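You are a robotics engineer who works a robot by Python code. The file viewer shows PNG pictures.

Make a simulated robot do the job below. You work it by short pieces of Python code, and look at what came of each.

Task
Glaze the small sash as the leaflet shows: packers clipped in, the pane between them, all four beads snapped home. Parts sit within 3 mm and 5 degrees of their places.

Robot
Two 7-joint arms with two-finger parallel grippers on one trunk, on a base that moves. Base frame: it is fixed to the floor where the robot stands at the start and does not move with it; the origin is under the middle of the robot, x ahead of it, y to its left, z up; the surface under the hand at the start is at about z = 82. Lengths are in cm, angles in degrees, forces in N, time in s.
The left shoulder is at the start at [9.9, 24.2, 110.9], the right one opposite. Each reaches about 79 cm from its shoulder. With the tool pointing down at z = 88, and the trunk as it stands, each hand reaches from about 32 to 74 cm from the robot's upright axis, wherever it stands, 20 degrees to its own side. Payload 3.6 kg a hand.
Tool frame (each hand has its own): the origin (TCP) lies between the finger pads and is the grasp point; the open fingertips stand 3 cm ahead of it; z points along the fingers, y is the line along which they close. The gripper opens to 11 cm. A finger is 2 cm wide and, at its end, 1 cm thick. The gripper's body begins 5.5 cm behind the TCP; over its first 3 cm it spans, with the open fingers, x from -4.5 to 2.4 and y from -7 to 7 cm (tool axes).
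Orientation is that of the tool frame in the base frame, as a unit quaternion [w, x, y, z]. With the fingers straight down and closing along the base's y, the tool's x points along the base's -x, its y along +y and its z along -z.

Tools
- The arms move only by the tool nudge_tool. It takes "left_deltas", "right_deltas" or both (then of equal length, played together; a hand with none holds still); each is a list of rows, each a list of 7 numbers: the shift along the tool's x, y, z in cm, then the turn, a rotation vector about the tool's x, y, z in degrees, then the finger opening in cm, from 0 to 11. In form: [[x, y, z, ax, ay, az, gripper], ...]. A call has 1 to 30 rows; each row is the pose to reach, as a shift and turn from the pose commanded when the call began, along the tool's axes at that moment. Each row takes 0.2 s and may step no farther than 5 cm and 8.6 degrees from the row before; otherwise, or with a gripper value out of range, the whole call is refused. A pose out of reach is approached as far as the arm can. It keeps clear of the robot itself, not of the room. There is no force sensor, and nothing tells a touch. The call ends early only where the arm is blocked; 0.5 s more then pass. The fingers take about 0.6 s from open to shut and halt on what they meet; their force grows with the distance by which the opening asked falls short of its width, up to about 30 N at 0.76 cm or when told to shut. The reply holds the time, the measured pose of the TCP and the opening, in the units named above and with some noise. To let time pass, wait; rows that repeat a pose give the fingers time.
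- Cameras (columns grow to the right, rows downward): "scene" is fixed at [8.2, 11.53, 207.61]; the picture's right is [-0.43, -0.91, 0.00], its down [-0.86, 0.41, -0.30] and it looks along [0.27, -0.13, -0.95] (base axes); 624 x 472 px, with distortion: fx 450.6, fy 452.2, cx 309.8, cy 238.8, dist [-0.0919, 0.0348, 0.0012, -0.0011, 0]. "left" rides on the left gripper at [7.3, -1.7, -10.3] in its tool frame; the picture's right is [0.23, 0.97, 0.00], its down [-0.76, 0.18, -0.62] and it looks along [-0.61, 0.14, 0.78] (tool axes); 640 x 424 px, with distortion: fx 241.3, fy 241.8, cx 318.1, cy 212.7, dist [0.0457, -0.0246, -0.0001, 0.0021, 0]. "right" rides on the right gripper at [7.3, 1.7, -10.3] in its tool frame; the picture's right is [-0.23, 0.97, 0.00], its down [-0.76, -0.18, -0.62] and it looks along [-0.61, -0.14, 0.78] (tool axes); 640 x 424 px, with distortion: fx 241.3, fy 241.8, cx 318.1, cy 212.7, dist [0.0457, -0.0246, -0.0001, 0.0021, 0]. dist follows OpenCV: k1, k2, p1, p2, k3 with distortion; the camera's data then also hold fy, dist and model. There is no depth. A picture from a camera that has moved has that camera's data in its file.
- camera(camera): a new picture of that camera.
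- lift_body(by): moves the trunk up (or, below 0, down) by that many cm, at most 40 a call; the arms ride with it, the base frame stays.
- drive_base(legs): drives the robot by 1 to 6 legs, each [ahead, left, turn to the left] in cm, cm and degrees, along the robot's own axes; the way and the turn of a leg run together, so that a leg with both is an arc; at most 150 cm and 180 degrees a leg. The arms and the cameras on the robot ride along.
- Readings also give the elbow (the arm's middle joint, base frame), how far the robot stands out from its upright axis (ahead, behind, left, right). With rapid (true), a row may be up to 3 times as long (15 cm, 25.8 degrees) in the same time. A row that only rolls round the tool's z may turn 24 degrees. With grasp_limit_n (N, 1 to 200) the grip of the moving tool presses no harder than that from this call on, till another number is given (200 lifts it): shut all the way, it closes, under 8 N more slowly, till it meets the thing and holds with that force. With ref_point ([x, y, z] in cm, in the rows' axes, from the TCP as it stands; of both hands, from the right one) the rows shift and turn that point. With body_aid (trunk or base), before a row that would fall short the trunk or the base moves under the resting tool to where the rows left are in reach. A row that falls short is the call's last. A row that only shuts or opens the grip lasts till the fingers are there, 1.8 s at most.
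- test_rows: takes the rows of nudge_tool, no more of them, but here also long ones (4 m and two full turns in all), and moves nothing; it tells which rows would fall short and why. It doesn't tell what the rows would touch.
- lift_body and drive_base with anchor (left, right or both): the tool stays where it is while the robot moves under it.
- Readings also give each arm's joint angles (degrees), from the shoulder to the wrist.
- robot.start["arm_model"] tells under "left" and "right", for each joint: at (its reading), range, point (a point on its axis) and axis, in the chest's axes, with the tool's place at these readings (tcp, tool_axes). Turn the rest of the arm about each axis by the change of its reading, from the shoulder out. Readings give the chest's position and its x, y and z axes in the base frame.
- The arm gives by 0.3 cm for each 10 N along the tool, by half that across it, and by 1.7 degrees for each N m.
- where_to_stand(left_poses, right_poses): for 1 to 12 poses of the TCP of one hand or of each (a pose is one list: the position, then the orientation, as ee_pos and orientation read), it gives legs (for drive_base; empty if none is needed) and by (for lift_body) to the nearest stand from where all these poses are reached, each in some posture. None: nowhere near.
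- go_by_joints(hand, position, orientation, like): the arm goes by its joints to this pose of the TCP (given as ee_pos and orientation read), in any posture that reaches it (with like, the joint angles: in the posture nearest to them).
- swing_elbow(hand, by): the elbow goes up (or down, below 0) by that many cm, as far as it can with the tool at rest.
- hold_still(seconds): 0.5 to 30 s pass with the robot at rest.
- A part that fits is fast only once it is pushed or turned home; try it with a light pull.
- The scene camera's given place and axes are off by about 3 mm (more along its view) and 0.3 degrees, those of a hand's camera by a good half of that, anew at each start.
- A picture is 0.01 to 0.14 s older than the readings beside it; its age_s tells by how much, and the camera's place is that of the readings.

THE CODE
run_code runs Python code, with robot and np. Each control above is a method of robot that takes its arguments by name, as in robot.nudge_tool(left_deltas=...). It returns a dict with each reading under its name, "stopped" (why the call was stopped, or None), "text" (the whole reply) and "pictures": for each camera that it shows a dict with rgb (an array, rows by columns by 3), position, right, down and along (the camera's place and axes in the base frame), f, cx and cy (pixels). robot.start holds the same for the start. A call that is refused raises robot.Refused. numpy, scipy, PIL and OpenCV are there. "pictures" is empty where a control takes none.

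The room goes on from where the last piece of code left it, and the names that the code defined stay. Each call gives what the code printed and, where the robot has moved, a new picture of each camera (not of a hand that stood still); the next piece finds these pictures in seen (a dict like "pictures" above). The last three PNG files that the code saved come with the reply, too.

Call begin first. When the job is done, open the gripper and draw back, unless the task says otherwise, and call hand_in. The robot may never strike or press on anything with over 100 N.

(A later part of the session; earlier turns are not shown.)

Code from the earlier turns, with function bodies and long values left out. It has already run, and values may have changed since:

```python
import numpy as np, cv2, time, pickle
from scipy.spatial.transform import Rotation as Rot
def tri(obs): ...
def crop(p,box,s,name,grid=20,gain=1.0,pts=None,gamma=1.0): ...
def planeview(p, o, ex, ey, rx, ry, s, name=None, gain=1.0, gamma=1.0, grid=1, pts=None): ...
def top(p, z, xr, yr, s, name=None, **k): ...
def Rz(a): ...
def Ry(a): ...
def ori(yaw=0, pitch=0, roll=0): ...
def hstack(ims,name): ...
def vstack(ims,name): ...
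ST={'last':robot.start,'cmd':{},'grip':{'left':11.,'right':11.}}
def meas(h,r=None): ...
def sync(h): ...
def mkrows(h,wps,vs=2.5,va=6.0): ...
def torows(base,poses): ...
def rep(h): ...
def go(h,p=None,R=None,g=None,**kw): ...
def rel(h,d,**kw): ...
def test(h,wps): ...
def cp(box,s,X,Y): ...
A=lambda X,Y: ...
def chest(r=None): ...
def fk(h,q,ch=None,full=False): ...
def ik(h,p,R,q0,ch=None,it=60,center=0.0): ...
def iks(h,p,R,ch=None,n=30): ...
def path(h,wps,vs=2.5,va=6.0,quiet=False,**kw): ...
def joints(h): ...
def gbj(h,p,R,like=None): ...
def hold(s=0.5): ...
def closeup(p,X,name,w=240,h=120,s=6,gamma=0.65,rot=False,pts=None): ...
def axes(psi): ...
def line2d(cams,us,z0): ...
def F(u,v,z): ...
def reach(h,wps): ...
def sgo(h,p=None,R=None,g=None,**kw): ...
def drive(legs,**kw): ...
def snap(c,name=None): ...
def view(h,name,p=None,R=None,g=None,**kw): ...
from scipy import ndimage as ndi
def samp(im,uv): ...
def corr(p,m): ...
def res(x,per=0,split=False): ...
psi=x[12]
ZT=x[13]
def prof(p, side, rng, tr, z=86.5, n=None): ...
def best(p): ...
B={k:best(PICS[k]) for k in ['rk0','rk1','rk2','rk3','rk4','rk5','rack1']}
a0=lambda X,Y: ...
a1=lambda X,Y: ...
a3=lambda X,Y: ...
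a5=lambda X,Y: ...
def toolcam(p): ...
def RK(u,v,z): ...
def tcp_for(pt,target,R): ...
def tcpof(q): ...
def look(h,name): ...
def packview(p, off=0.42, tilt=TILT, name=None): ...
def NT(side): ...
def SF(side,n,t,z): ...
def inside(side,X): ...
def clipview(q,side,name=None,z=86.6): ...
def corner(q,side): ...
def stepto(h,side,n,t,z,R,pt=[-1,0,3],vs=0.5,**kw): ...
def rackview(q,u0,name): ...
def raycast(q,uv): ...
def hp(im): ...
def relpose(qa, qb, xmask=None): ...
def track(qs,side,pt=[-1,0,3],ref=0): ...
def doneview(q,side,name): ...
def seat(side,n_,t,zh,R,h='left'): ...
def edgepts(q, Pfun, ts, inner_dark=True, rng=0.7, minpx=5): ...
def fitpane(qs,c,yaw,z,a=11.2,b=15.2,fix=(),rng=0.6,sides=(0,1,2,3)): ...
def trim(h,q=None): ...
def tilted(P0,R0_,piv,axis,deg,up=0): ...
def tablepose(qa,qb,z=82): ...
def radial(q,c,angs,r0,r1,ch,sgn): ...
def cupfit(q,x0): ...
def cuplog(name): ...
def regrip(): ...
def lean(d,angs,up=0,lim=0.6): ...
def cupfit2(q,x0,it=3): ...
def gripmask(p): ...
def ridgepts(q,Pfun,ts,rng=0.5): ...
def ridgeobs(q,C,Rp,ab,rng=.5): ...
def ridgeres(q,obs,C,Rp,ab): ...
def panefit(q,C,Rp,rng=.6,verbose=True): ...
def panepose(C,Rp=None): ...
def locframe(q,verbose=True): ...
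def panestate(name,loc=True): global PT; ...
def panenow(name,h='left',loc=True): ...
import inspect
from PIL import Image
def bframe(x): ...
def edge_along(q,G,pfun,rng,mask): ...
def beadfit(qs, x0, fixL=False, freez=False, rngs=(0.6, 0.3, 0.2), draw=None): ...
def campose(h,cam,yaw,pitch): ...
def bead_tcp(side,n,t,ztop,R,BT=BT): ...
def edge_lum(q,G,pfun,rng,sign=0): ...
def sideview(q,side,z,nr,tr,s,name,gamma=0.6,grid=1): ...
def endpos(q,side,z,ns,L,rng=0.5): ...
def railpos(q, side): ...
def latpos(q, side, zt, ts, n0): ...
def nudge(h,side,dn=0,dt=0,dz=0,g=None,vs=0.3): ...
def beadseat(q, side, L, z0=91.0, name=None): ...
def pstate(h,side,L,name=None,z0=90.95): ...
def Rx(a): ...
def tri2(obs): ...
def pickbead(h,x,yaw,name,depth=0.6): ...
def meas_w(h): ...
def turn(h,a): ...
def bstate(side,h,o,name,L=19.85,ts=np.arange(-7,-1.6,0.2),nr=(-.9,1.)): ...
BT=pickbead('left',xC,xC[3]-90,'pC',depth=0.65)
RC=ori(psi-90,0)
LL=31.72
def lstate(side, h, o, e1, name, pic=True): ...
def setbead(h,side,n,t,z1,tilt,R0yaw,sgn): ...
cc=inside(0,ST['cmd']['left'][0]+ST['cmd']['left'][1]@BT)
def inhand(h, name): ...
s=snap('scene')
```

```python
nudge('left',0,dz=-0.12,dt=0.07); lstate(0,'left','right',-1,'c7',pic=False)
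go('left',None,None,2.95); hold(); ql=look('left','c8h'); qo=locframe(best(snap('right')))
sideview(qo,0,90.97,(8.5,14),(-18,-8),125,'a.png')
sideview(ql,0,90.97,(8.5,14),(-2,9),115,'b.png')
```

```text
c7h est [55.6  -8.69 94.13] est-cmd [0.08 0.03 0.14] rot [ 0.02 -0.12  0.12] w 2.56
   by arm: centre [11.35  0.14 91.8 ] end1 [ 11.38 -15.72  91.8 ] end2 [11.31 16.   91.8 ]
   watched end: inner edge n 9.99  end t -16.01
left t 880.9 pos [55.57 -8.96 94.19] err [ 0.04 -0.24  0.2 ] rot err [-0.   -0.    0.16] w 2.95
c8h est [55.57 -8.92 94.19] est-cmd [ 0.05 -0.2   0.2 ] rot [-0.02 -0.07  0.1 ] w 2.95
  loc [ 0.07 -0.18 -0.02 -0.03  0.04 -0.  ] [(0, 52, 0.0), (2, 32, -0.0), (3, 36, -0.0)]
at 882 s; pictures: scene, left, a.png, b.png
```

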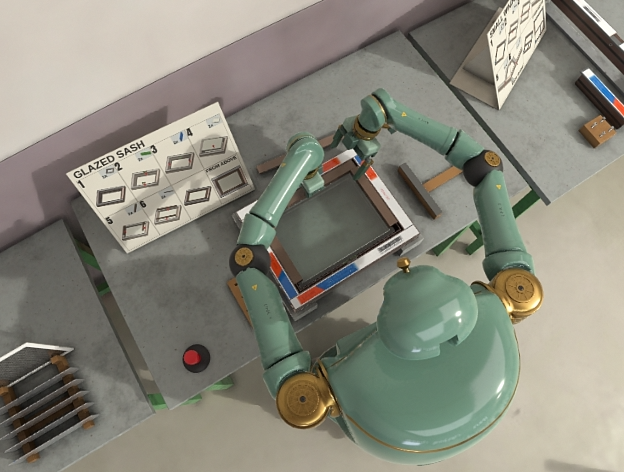

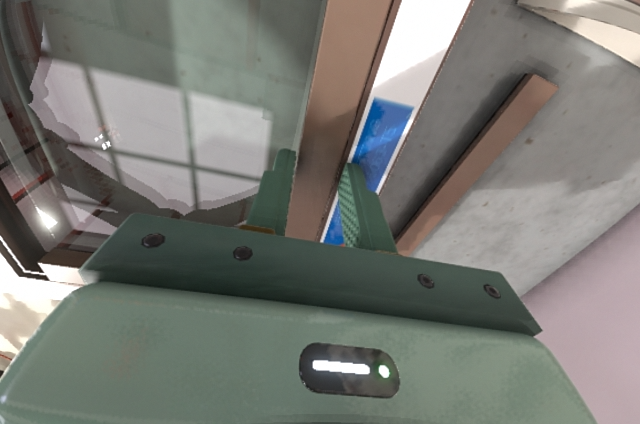

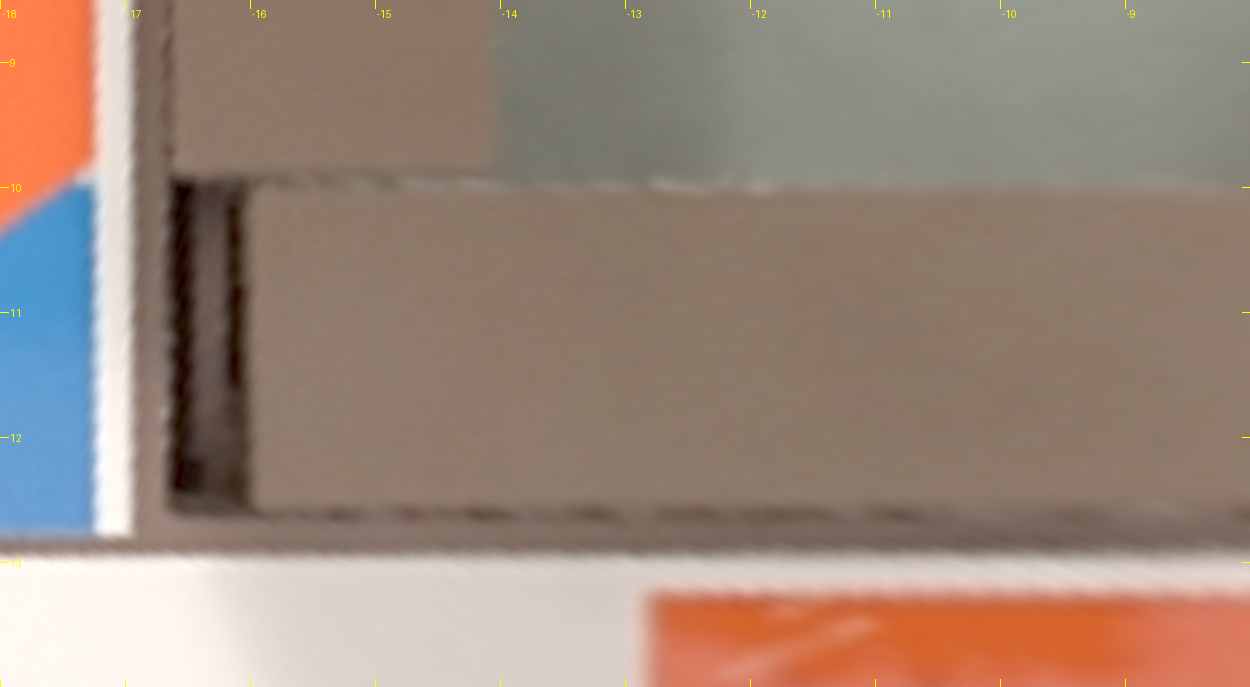

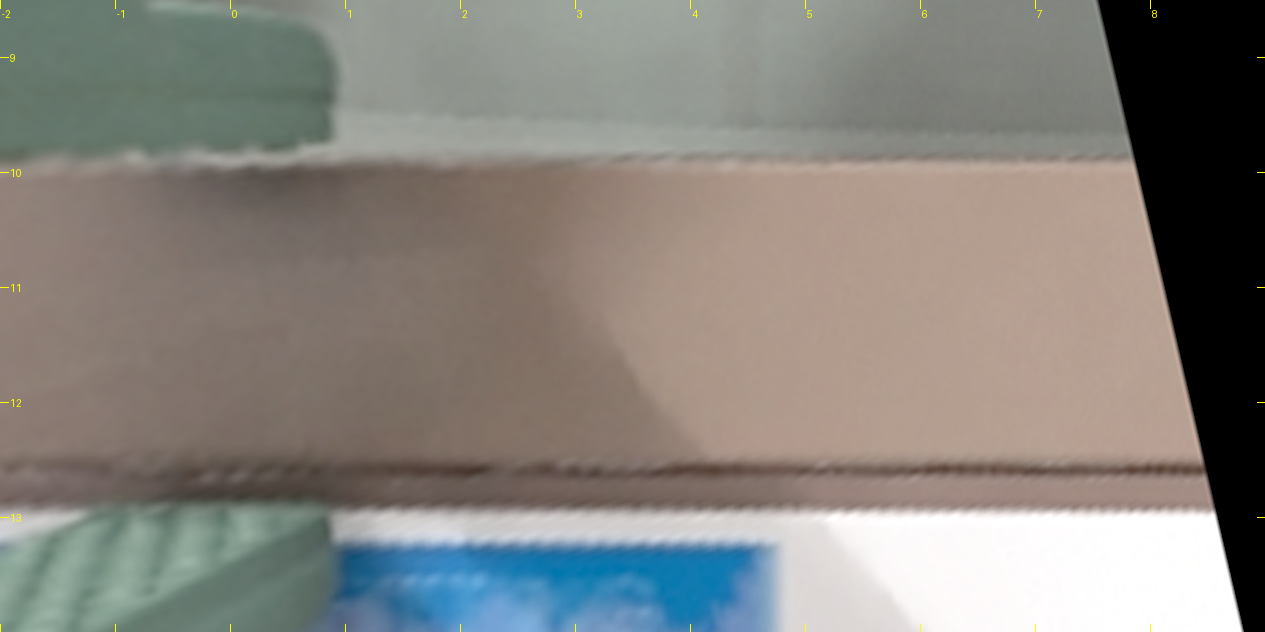

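```python
def wend(o,side,e1):
    qo=locframe(best(snap(o)),verbose=False); im=qo['rgb'].astype(float); G=ndi.spline_filter(im[...,0]); C=ndi.spline_filter((im[...,0]-im[...,1])/(im.sum(2)+30)*900)
    a=[edge_lum(qo,G,lambda s:SF(side,n,e1*(15.9+s),ZT),0.3,-1) for n in np.linspace(10.3,11.5,14)]; a=[v for v in a if v is not None]
    b=[edge_lum(qo,C,lambda s:SF(side,10+s,e1*t,ZT),0.3,1) for t in np.arange(8,13.5,0.2)]; b=[v for v in b if v is not None]
    return qo,round(e1*(15.9+np.median(a)),3) if a else np.nan,round(10+np.median(b),3) if b else np.nan
def presslong(h,o,side,e1,R,n,zs):
    for z in zs:
        go(h,SF(side,n,0,z+3),R,0,quiet=True,vs=0.4); hold(); Pm,Rm=meas(h); tm=Pm+Rm@np.array([0,0,3.])
        qo,te,ni=wend(o,side,e1); print('cmd z',z,'arm',np.round(inside(side,tm),2),'end t',te,'inner',ni)
    return qo
go('left',None,None,4.0,quiet=True); nudge('left',0,dz=1.5,vs=0.7); go('left',None,None,0,quiet=True)
qo=presslong('left','right',0,-1,RC,11.25,(91.6,91.2,91.0,90.85,90.7,90.5,90.3,90.1,91.6))
sideview(qo,0,90.97,(8.5,14),(-18,-8),125,'a.png')
```

```text
cmd z 91.6 arm [11.42 -0.16 91.79] end t -16.028 inner 10.003
cmd z 91.2 arm [11.37 -0.16 91.43] end t -16.028 inner 10.007
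cmd z 91.0 arm [11.46 -0.06 90.99] end t -16.03 inner 10.004
cmd z 90.85 arm [11.39 -0.15 90.97] end t -16.031 inner 10.002
cmd z 90.7 arm [11.46 -0.12 91.04] end t -15.963 inner 10.005
cmd z 90.5 arm [11.46 -0.12 91.04] end t -15.958 inner 10.004
cmd z 90.3 arm [11.46 -0.12 91.04] end t -15.973 inner 9.991
cmd z 90.1 arm [11.45 -0.12 91.04] end t -15.972 inner 9.994
cmd z 91.6 arm [11.37 -0.15 91.67] end t -15.959 inner 9.999
at 894 s; pictures: scene, left, a.png
```

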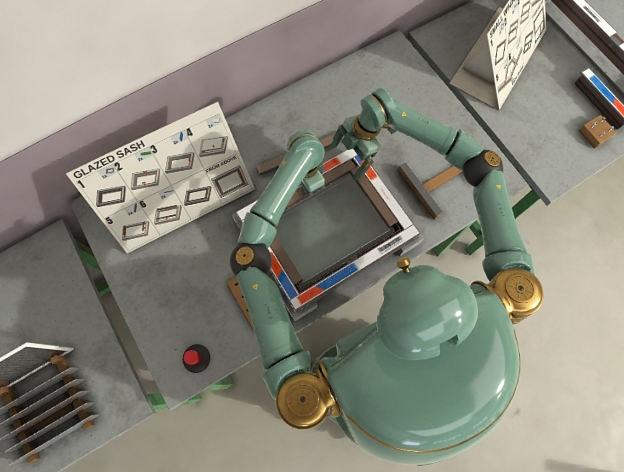

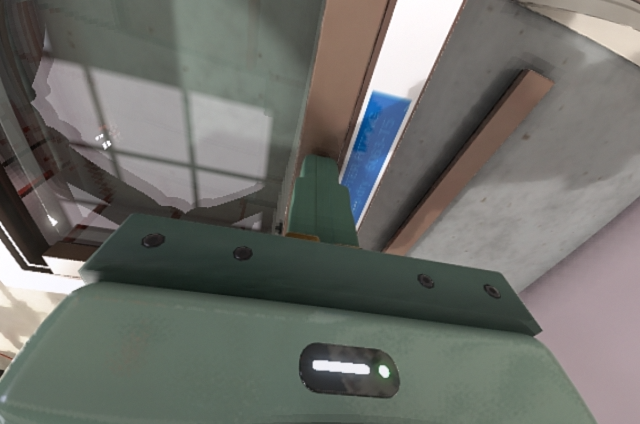

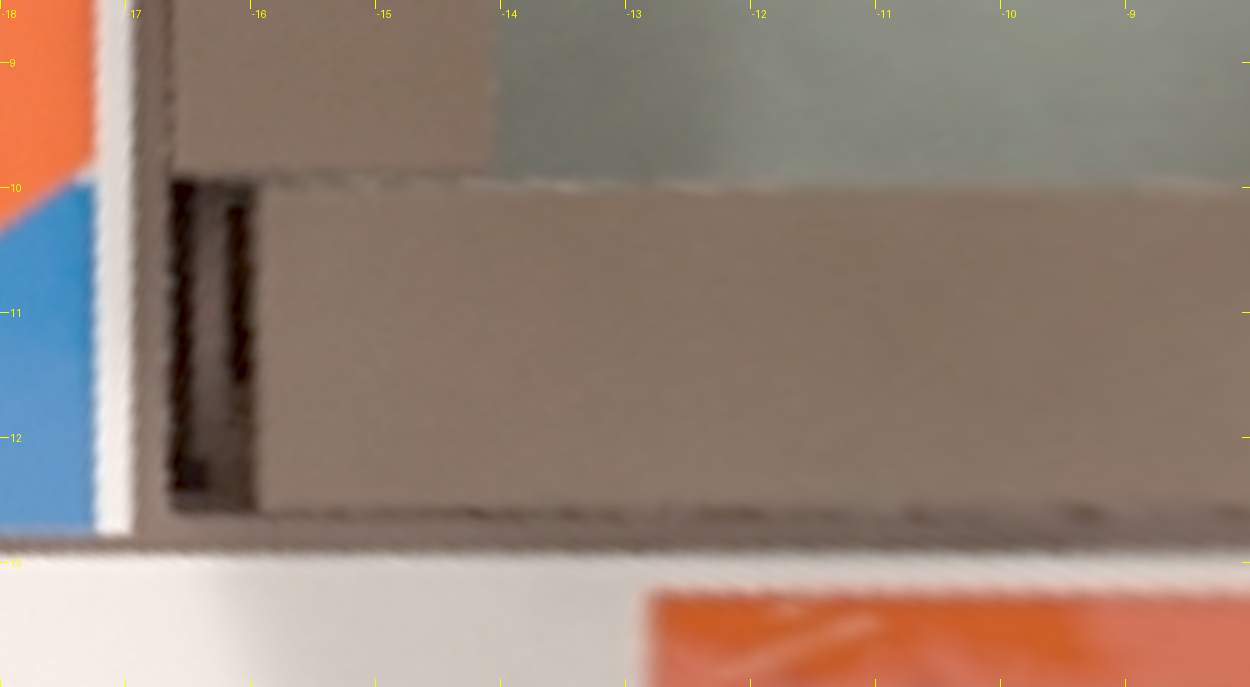

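```python
qo=presslong('left','right',0,-1,RC,9.25,(91.6,91.1,90.9,90.75,91.8))
go('left',SF(0,8,4,100),RC,0,vs=1.5,quiet=True)
sgo('left',F(-2,20,101),RC,0,quiet=True)
go('right',ST['cmd']['right'][0]+[0,-2,4],None,10.5,quiet=True)
print(joints('right'))
pv,Rv=campose('right',[62,-16,103],12,5); print(pv)
print(reach('right',[(np.array([58,-22,99.]),ori(50,10),10.5),(pv,Rv,10.5)]))
print(robot.where_to_stand(right_poses=[list(np.array([69.5,-15.5,86.4]))+list(np.roll(Rot.from_matrix(ori(90,0)).as_quat(),1))])['text'])
```

```text
cmd z 91.6 arm [ 9.26 -0.08 91.65] end t -15.966 inner 9.997
cmd z 91.1 arm [ 9.41 -0.08 91.22] end t -15.96 inner 10.001
cmd z 90.9 arm [ 9.42  0.03 91.02] end t -15.961 inner 9.997
cmd z 90.75 arm [ 9.28 -0.19 91.01] end t -15.965 inner 9.997
cmd z 91.8 arm [ 9.39 -0.09 91.86] end t -15.966 inner 9.996
[  97.7   30.   -76.9   69.  -112.   106.6   89.3]
[ 70.31 -16.01  93.45]
right hand would fall short: row 4 (row 4: the arm is stretched; short by 5.0 cm and 12.0 degrees; the last pose is in reach with the trunk moved by -20.0 cm; with body_aid the robot looks for a place from which the rows are in reach)
False
legs: [[7.5, 0.0, 0.0], [0.0, 0.0, 30.0]]
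by: 0.0
at 905 s; pictures: scene, right, left
```

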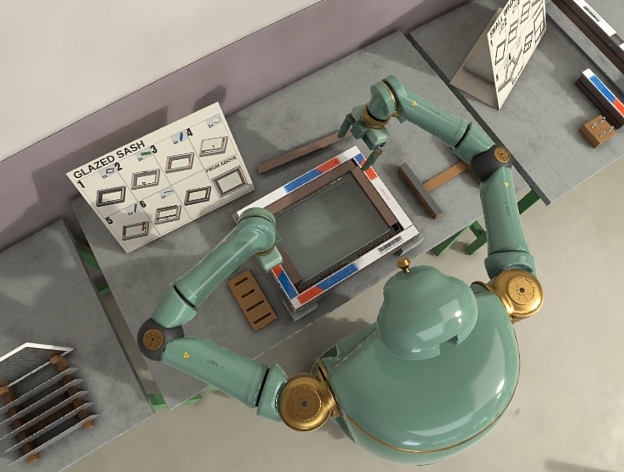

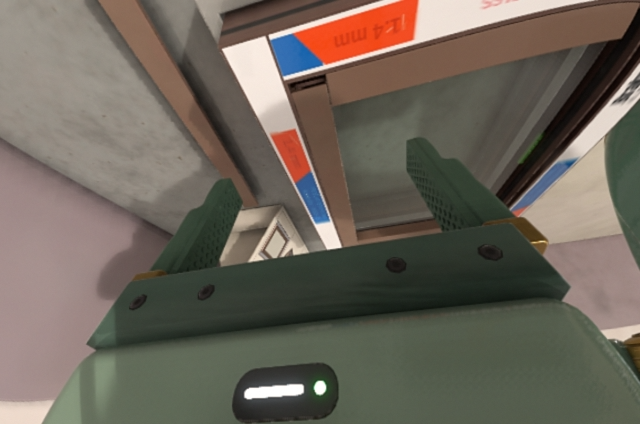

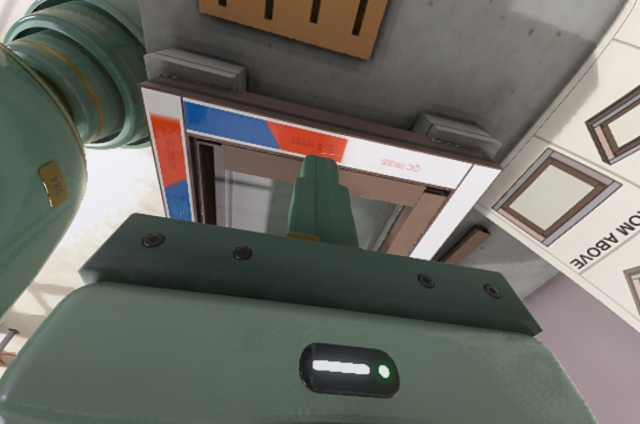

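```python
sgo('right',np.array([49,-38,102.]),ori(60,5),10.5,quiet=True)
drive([[1.5,12,0],[0,0,12]])
print(ST['cmd']['right'][0],ST['cmd']['left'][0],ST['last']['text'])
pv,Rv=campose('right',[61,-16,103],12,8); print(pv)
print(reach('right',[(pv,Rv,10.5)]))
print(reach('right',[(np.array([66,-18,96.]),ori(60,0),10.5),(np.array([69.5,-15.5,91.]),ori(90,0),6),(np.array([69.5,-15.5,86.3]),ori(90,0),6)]))
```

```text
stopped None base [-1.43, 2.17, 12.1]
[ 55.35 -14.43 102.09] [ 36.63  29.86 100.95] time_s: 909.2
left_ee_pos: [36.63, 29.86, 100.95]
left_orientation: [0.001, 0.582, 0.813, 0.0]
left_width: 0.0
left_joint angles: [103.8, 47.7, -83.1, 119.6, 137.2, -119.7, 29.6]
left_elbow: [19.73, 52.99, 116.36]
right_ee_pos: [55.35, -14.43, 102.09]
right_orientation: [0.034, -0.59, 0.806, 0.025]
right_width: 10.54
right_joint angles: [102.2, 54.1, -80.7, 99.3, -125.7, 117.6, 126.1]
right_elbow: [37.24, -38.34, 115.48]
trunk travel left (down, up): [-26.2, 50.1]
robot x, y, heading: [-1.43, 2.17, 12.1]
stands out: [58.4, 31.9, 51.8, 54.7]
chest position: [5.05, 3.5, 114.85]
chest axes: [[0.9605, 0.2089, -0.1841], [-0.2125, 0.9772, 0.0], [0.1799, 0.0391, 0.9829]]
[ 69.78 -15.91  93.89]
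True
True
at 909 s; pictures: scene, right, left
```

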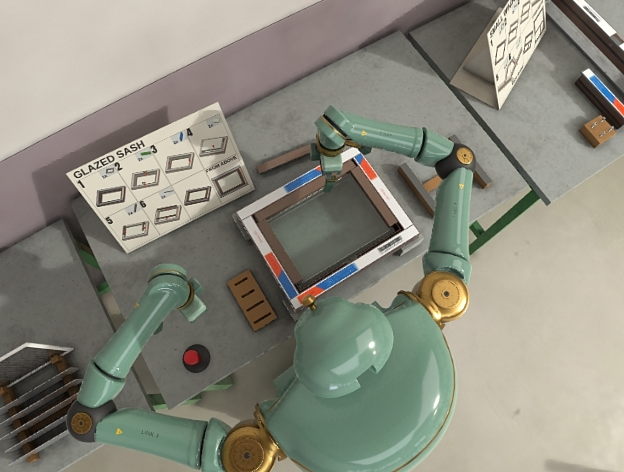

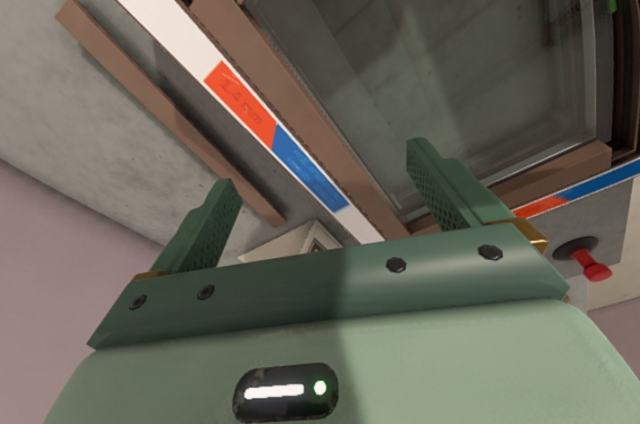

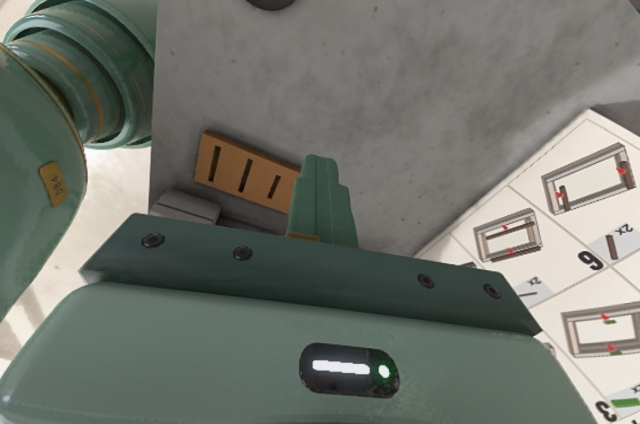

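```python
sgo('right',pv+[0,0,1],Rv,10.5,quiet=True); qa=look('right','bD1')
xD=beadfit([qa],[69.5,-15.5,84,180,31.7],rngs=(1.5,0.7,0.3,0.2))
sgo('right',np.array([xD[0],-29,93.]),ori(88,15),8,quiet=True); qb=look('right','bD2')
c,M,T=bframe(xD)
closeup(qb,c+T*xD[4]/2,'a.png',w=120,h=90,s=8)
Image.fromarray(np.vstack([qa['rgb'][:260],qb['rgb'][:260]])).resize((1280,1040),Image.LANCZOS).save('b.png')
```

```text
bD1 est [ 69.94 -15.76  94.72] est-cmd [ 0.16  0.15 -0.16] rot [-0.27 -0.15 -0.07] w 10.54
bead [ 70.73 -15.49  84.   179.63  31.75] [('m', -1.3, 56, 0.02), ('m', 1.3, 62, -0.02), ('t', -1.0, 12, 0.01), ('t', 1.0, 12, 0.0)]
bD2 est [ 70.74 -28.85  92.94] est-cmd [ 0.01  0.15 -0.06] rot [-0.19  0.07 -0.08] w 7.96
a.png box (240, 28)
at 917 s; pictures: scene, right, a.png, b.png
```

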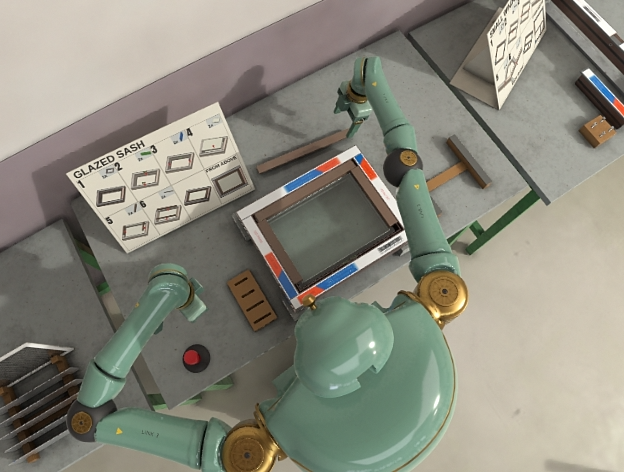

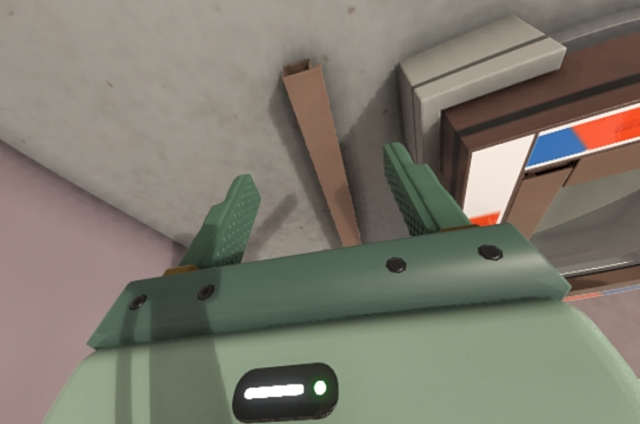

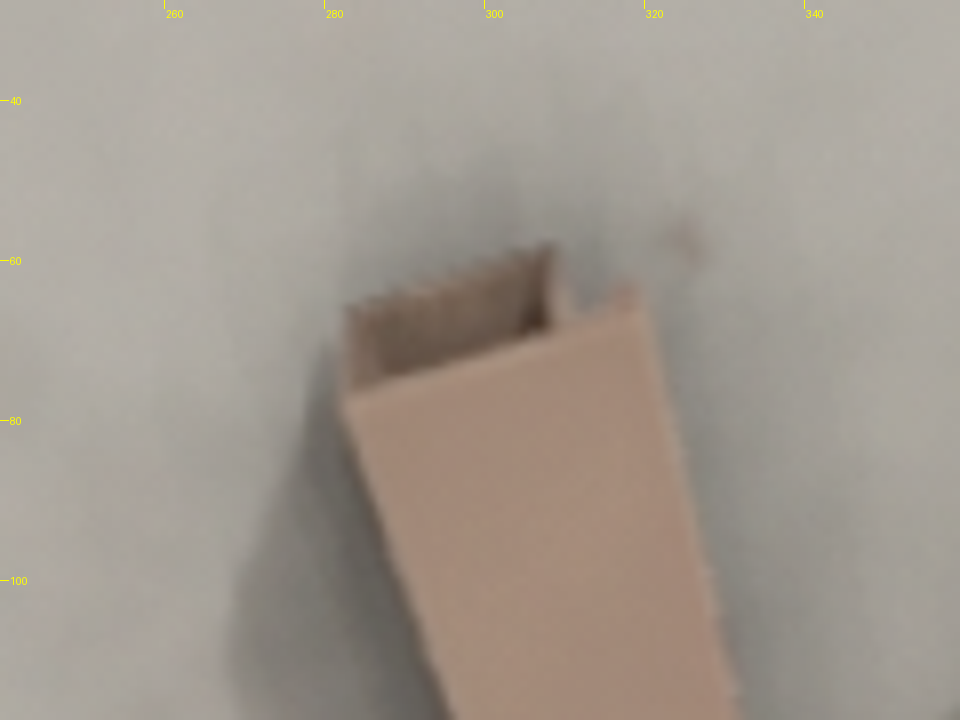

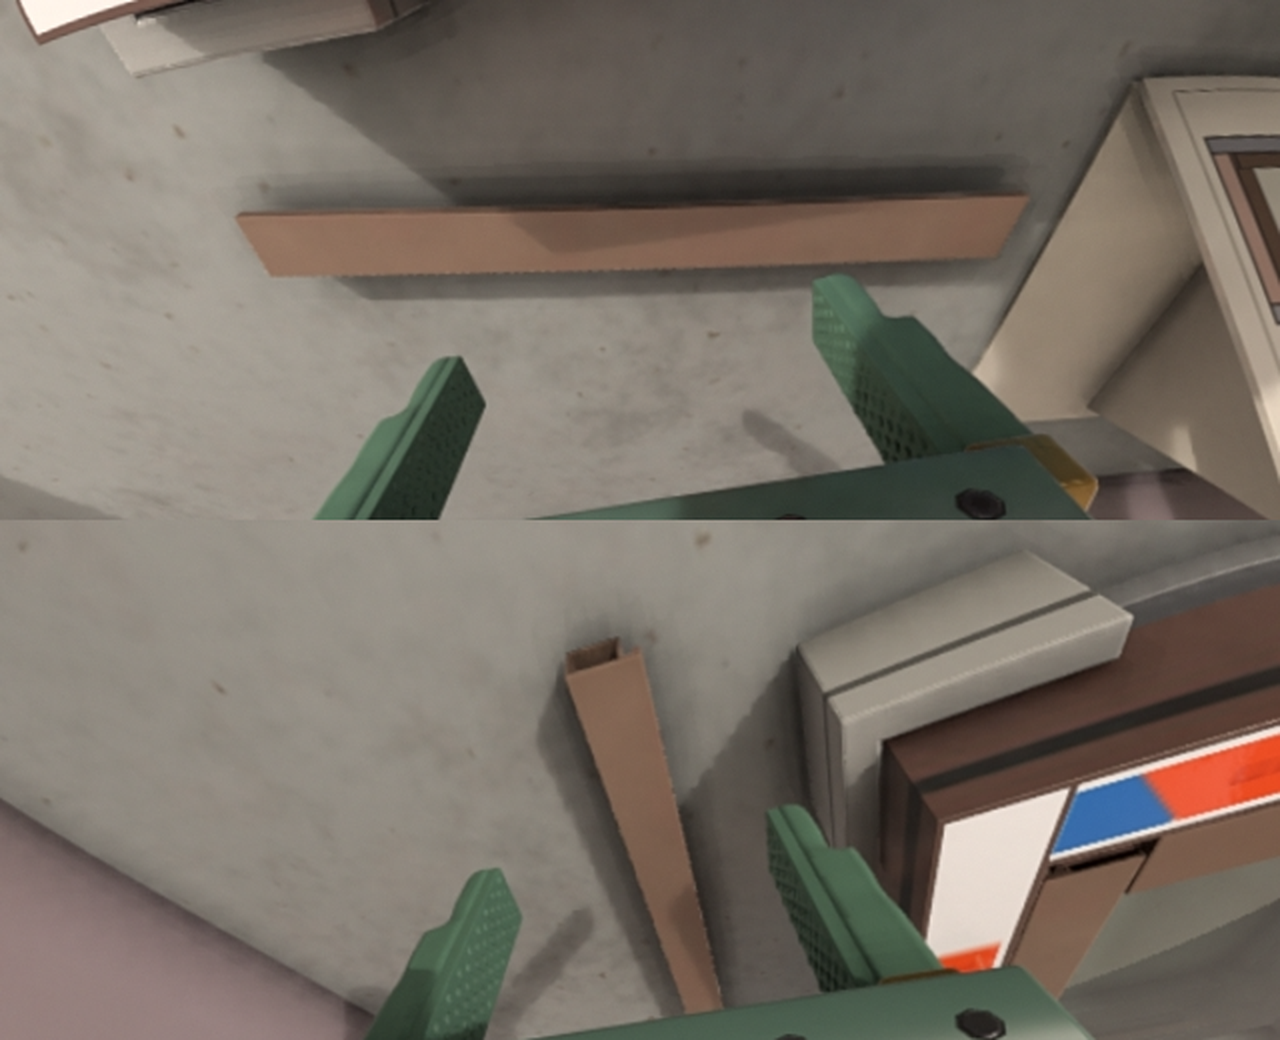

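```python
BT=pickbead('right',xD,xD[3]-90,'pD',depth=0.6)
print(joints('right'))
```

```text
pDa est [ 70.7  -15.32  87.79] est-cmd [-0.03  0.18 -0.11] rot [-0.14  0.01  0.09] w 4.95
bead [ 70.64 -15.49  84.   179.8   31.75] [('m', -1.3, 11, -0.04), ('m', 1.3, 11, 0.05)]
pDb est [ 70.76 -15.5   86.44] est-cmd [ 0.05  0.1  -0.03] rot [-0.13  0.02  0.09] w 4.18
pDc est [ 70.83 -15.53  86.44] est-cmd [ 0.12  0.07 -0.03] rot [-0.05  0.11  0.04] w 2.56
bead centre in tool [-0.04  0.1   2.44] w 2.56
pDd est [ 70.72 -15.53  88.3 ] est-cmd [ 0.02  0.07 -0.16] rot [-0.08  0.08  0.08] w 2.56
[  92.6   23.4  -86.4   31.9 -125.8  101.4   79.7]
at 924 s; pictures: scene, right, b.png
```

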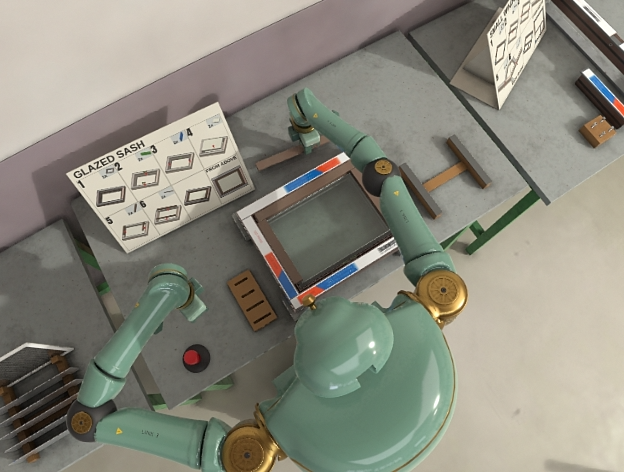

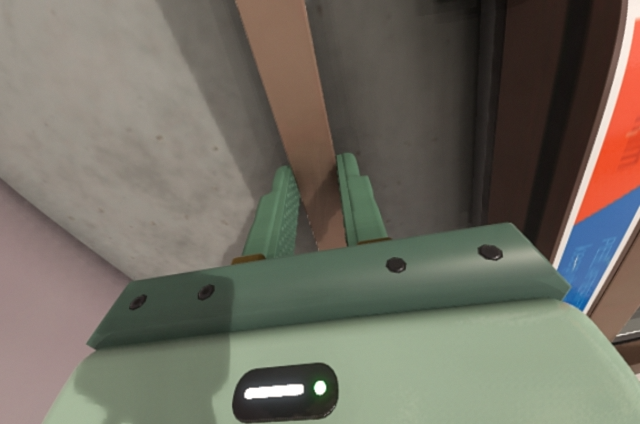

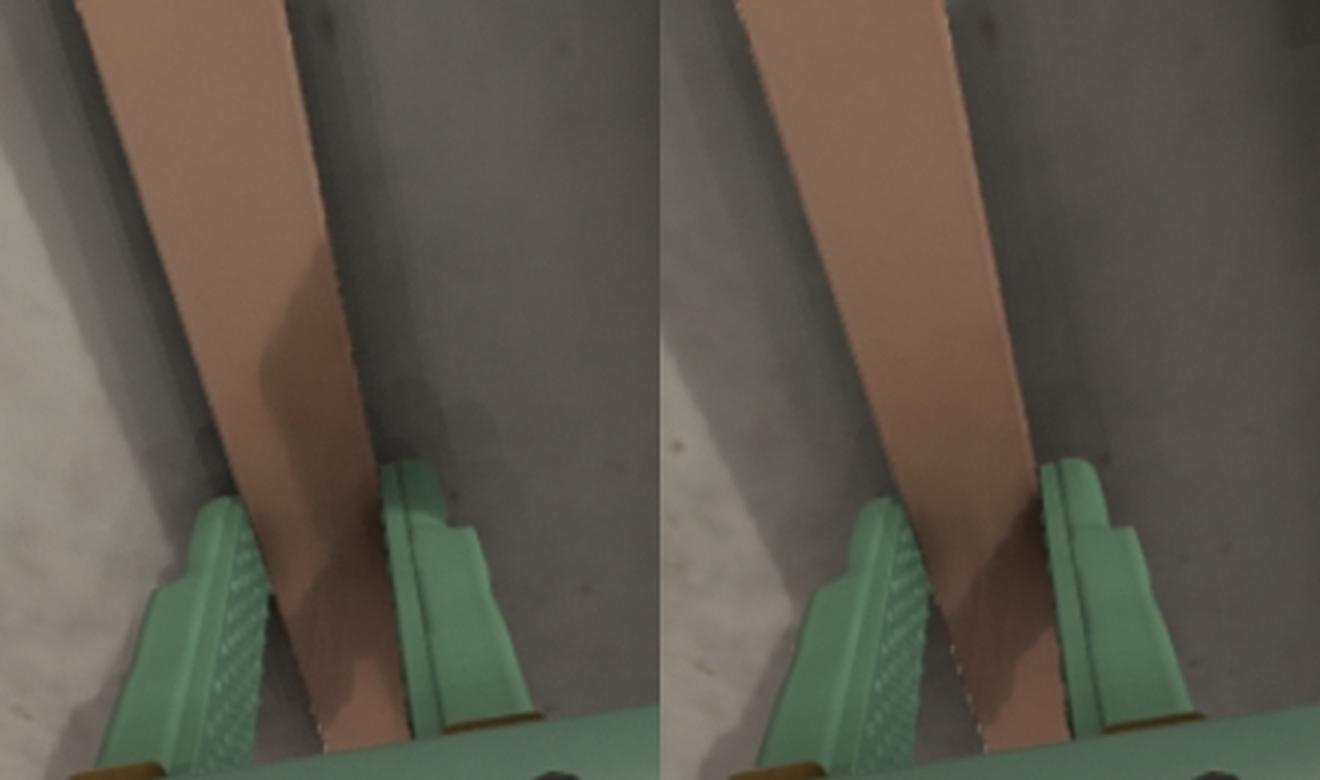

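```python
RD=ori(psi+90,0)
wps=[(np.array([70.2,-18,92.]),ori(89.6,0),0),(np.array([68.5,-18.5,98.5]),ori(92,0),0),(np.array([54,-17,100.]),ori(105,0),0)]
if reach('right',wps):
    path('right',wps,vs=1.3)
    drive([[0,0,-12],[-5,-12,0]])
    print(ST['cmd']['right'][0],ST['cmd']['left'][0],NT(2))
    RDt=ori(psi+90,-2.5)
    wps=[(bead_tcp(2,9,6,97,RD,BT),RD,0),(bead_tcp(2,10.85,2.6,94.3,RDt,BT),RDt,0)]
    print(reach('right',wps+[(bead_tcp(2,11.3,0,91.5,RD,BT),RD,0)]))
    pv,Rv=campose('left',F(-10.0,24.5,103.5),psi-90,22); print(pv,reach('left',[(pv+[0,6,3],Rv,10.5),(pv,Rv,10.5)]))
```

```text
right t 929.3 pos [ 53.91 -17.01  99.82] err [-0.09 -0.01 -0.18] rot err [-0.05 -0.25 -0.05] w 2.56
stopped None base [-6.03, -10.02, 0.7]
[ 44.12 -39.67  99.79] [ 36.6    9.52 101.04] (array([-0.99, -0.11, -0.  ]), array([ 0.11, -0.99,  0.  ]))
True
[34.54  2.59 96.44] True
at 932 s; pictures: scene, right, left
```

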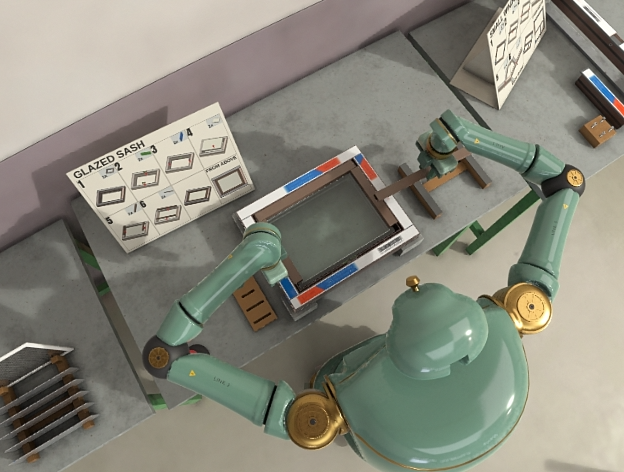

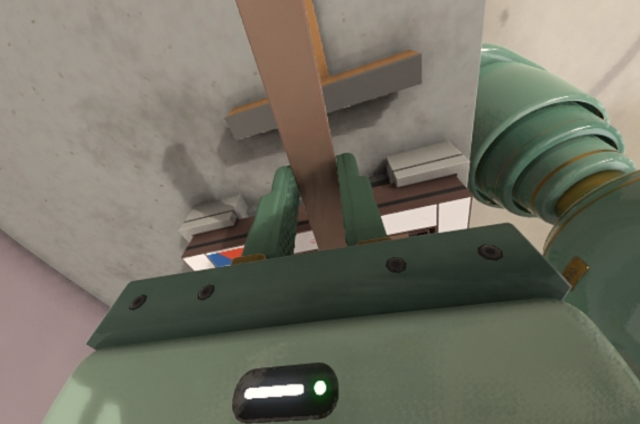

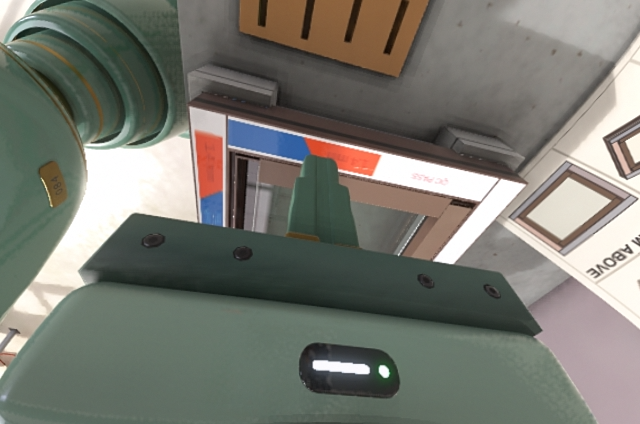

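```python
sgo('left',pv+[0,6,3],Rv,10.5,quiet=True)
path('right',wps,vs=1.5)
sgo('left',pv,Rv,10.5,quiet=True,vs=1.2)
ni,te,E1,E2=lstate(2,'right','left',-1,'d0')
print(joints('left'),joints('right'))
sideview(B['d0h'],2,94.4,(8.5,14),(0,11),115,'b.png')
```

```text
right t 939.3 pos [ 33.84 -14.02  96.72] err [-0.03 -0.06 -0.02] rot err [-0.18  0.05 -0.16] w 2.56
d0h est [ 33.86 -14.04  96.68] est-cmd [-0.01 -0.08 -0.06] rot [-0.02  0.13 -0.03] w 2.56
   by arm: centre [10.87  2.68 94.24] end1 [ 10.86 -13.17  93.55] end2 [10.88 18.52 94.93]
   watched end: inner edge n 9.46  end t -13.13
[ 84.7  49.3 -72.6 127.2 116.3 -94.1  19.6] [  96.9   20.8  -83.9  114.2 -133.2  121.8  135.5]
at 941 s; pictures: scene, right, left, a.png, b.png
```

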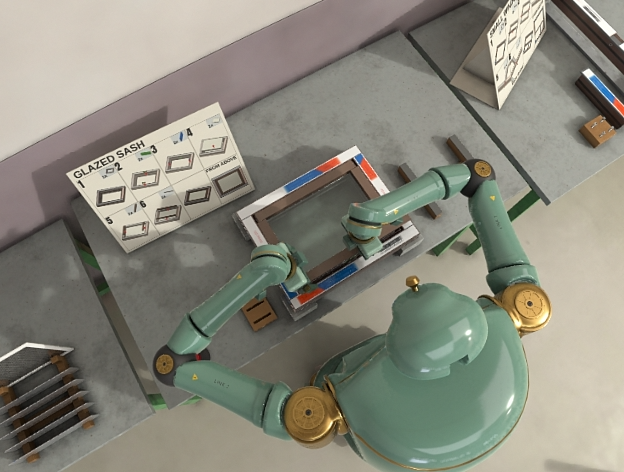

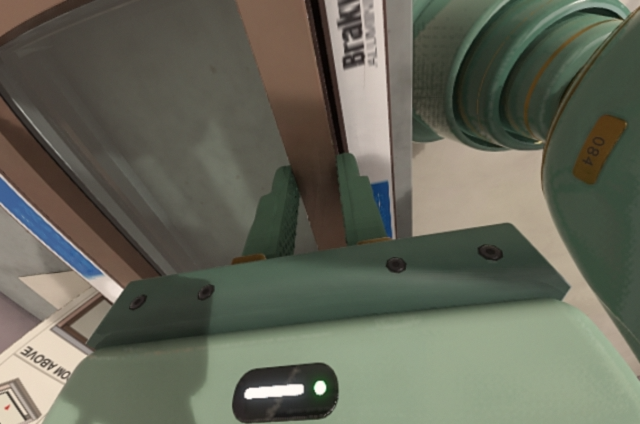

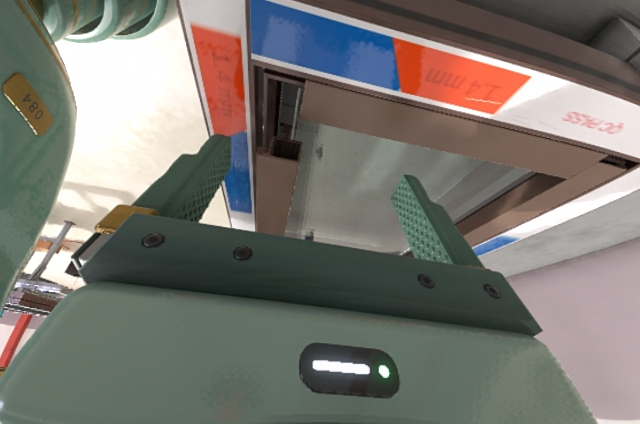

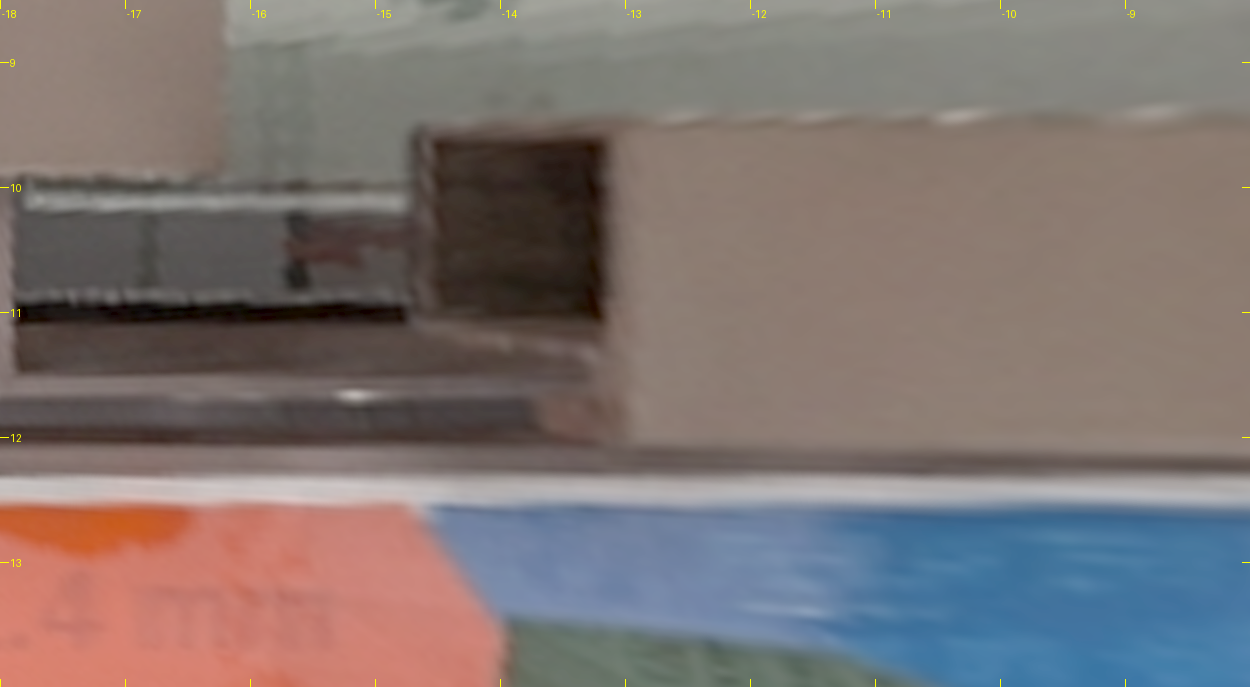

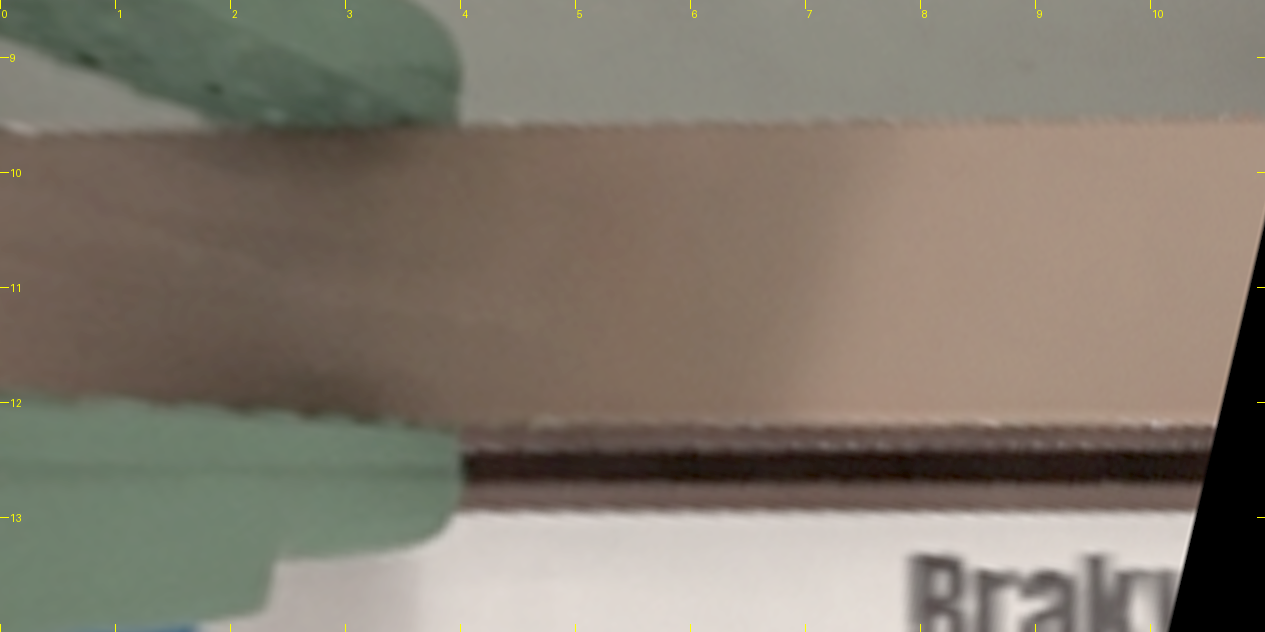

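```python
nudge('right',2,dz=-1.6,dn=0.2,vs=0.5); ni,te,E1,E2=lstate(2,'right','left',-1,'d1',pic=False)
for k in range(4):
    if ni>9.975: break
    nudge('right',2,dn=np.clip(10.02-ni,0.06,0.2)); ni,te,E1,E2=lstate(2,'right','left',-1,'d2')
sideview(B['d2h'],2,92.8,(8.5,14),(0,11),115,'b.png')
```

```text
d1h est [ 33.8  -14.14  95.22] est-cmd [ 0.13 -0.16  0.08] rot [-0.04  0.08 -0.04] w 2.56
   by arm: centre [10.95  2.77 92.78] end1 [ 10.93 -13.07  92.08] end2 [10.96 18.62 93.48]
   watched end: inner edge n 9.63  end t -13.13
d2h est [ 33.6  -14.17  95.24] est-cmd [ 0.13 -0.17  0.1 ] rot [-0.1   0.05 -0.01] w 2.56
   by arm: centre [11.14  2.78 92.8 ] end1 [ 11.14 -13.06  92.08] end2 [11.15 18.63 93.52]
   watched end: inner edge n 9.78  end t -13.14
d2h est [ 33.44 -14.09  95.17] est-cmd [ 0.17 -0.06  0.03] rot [-0.07  0.13 -0.1 ] w 2.56
   by arm: centre [11.29  2.69 92.73] end1 [ 11.27 -13.16  92.02] end2 [11.32 18.53 93.43]
   watched end: inner edge n 9.94  end t -13.10
d2h est [ 33.34 -14.19  95.2 ] est-cmd [ 0.15 -0.16  0.06] rot [-0.06  0.01 -0.33] w 2.56
   by arm: centre [11.4   2.77 92.76] end1 [ 11.31 -13.07  92.05] end2 [11.49 18.62 93.47]
   watched end: inner edge n 9.99  end t -13.09
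at 946 s; pictures: scene, right, a.png, b.png
```

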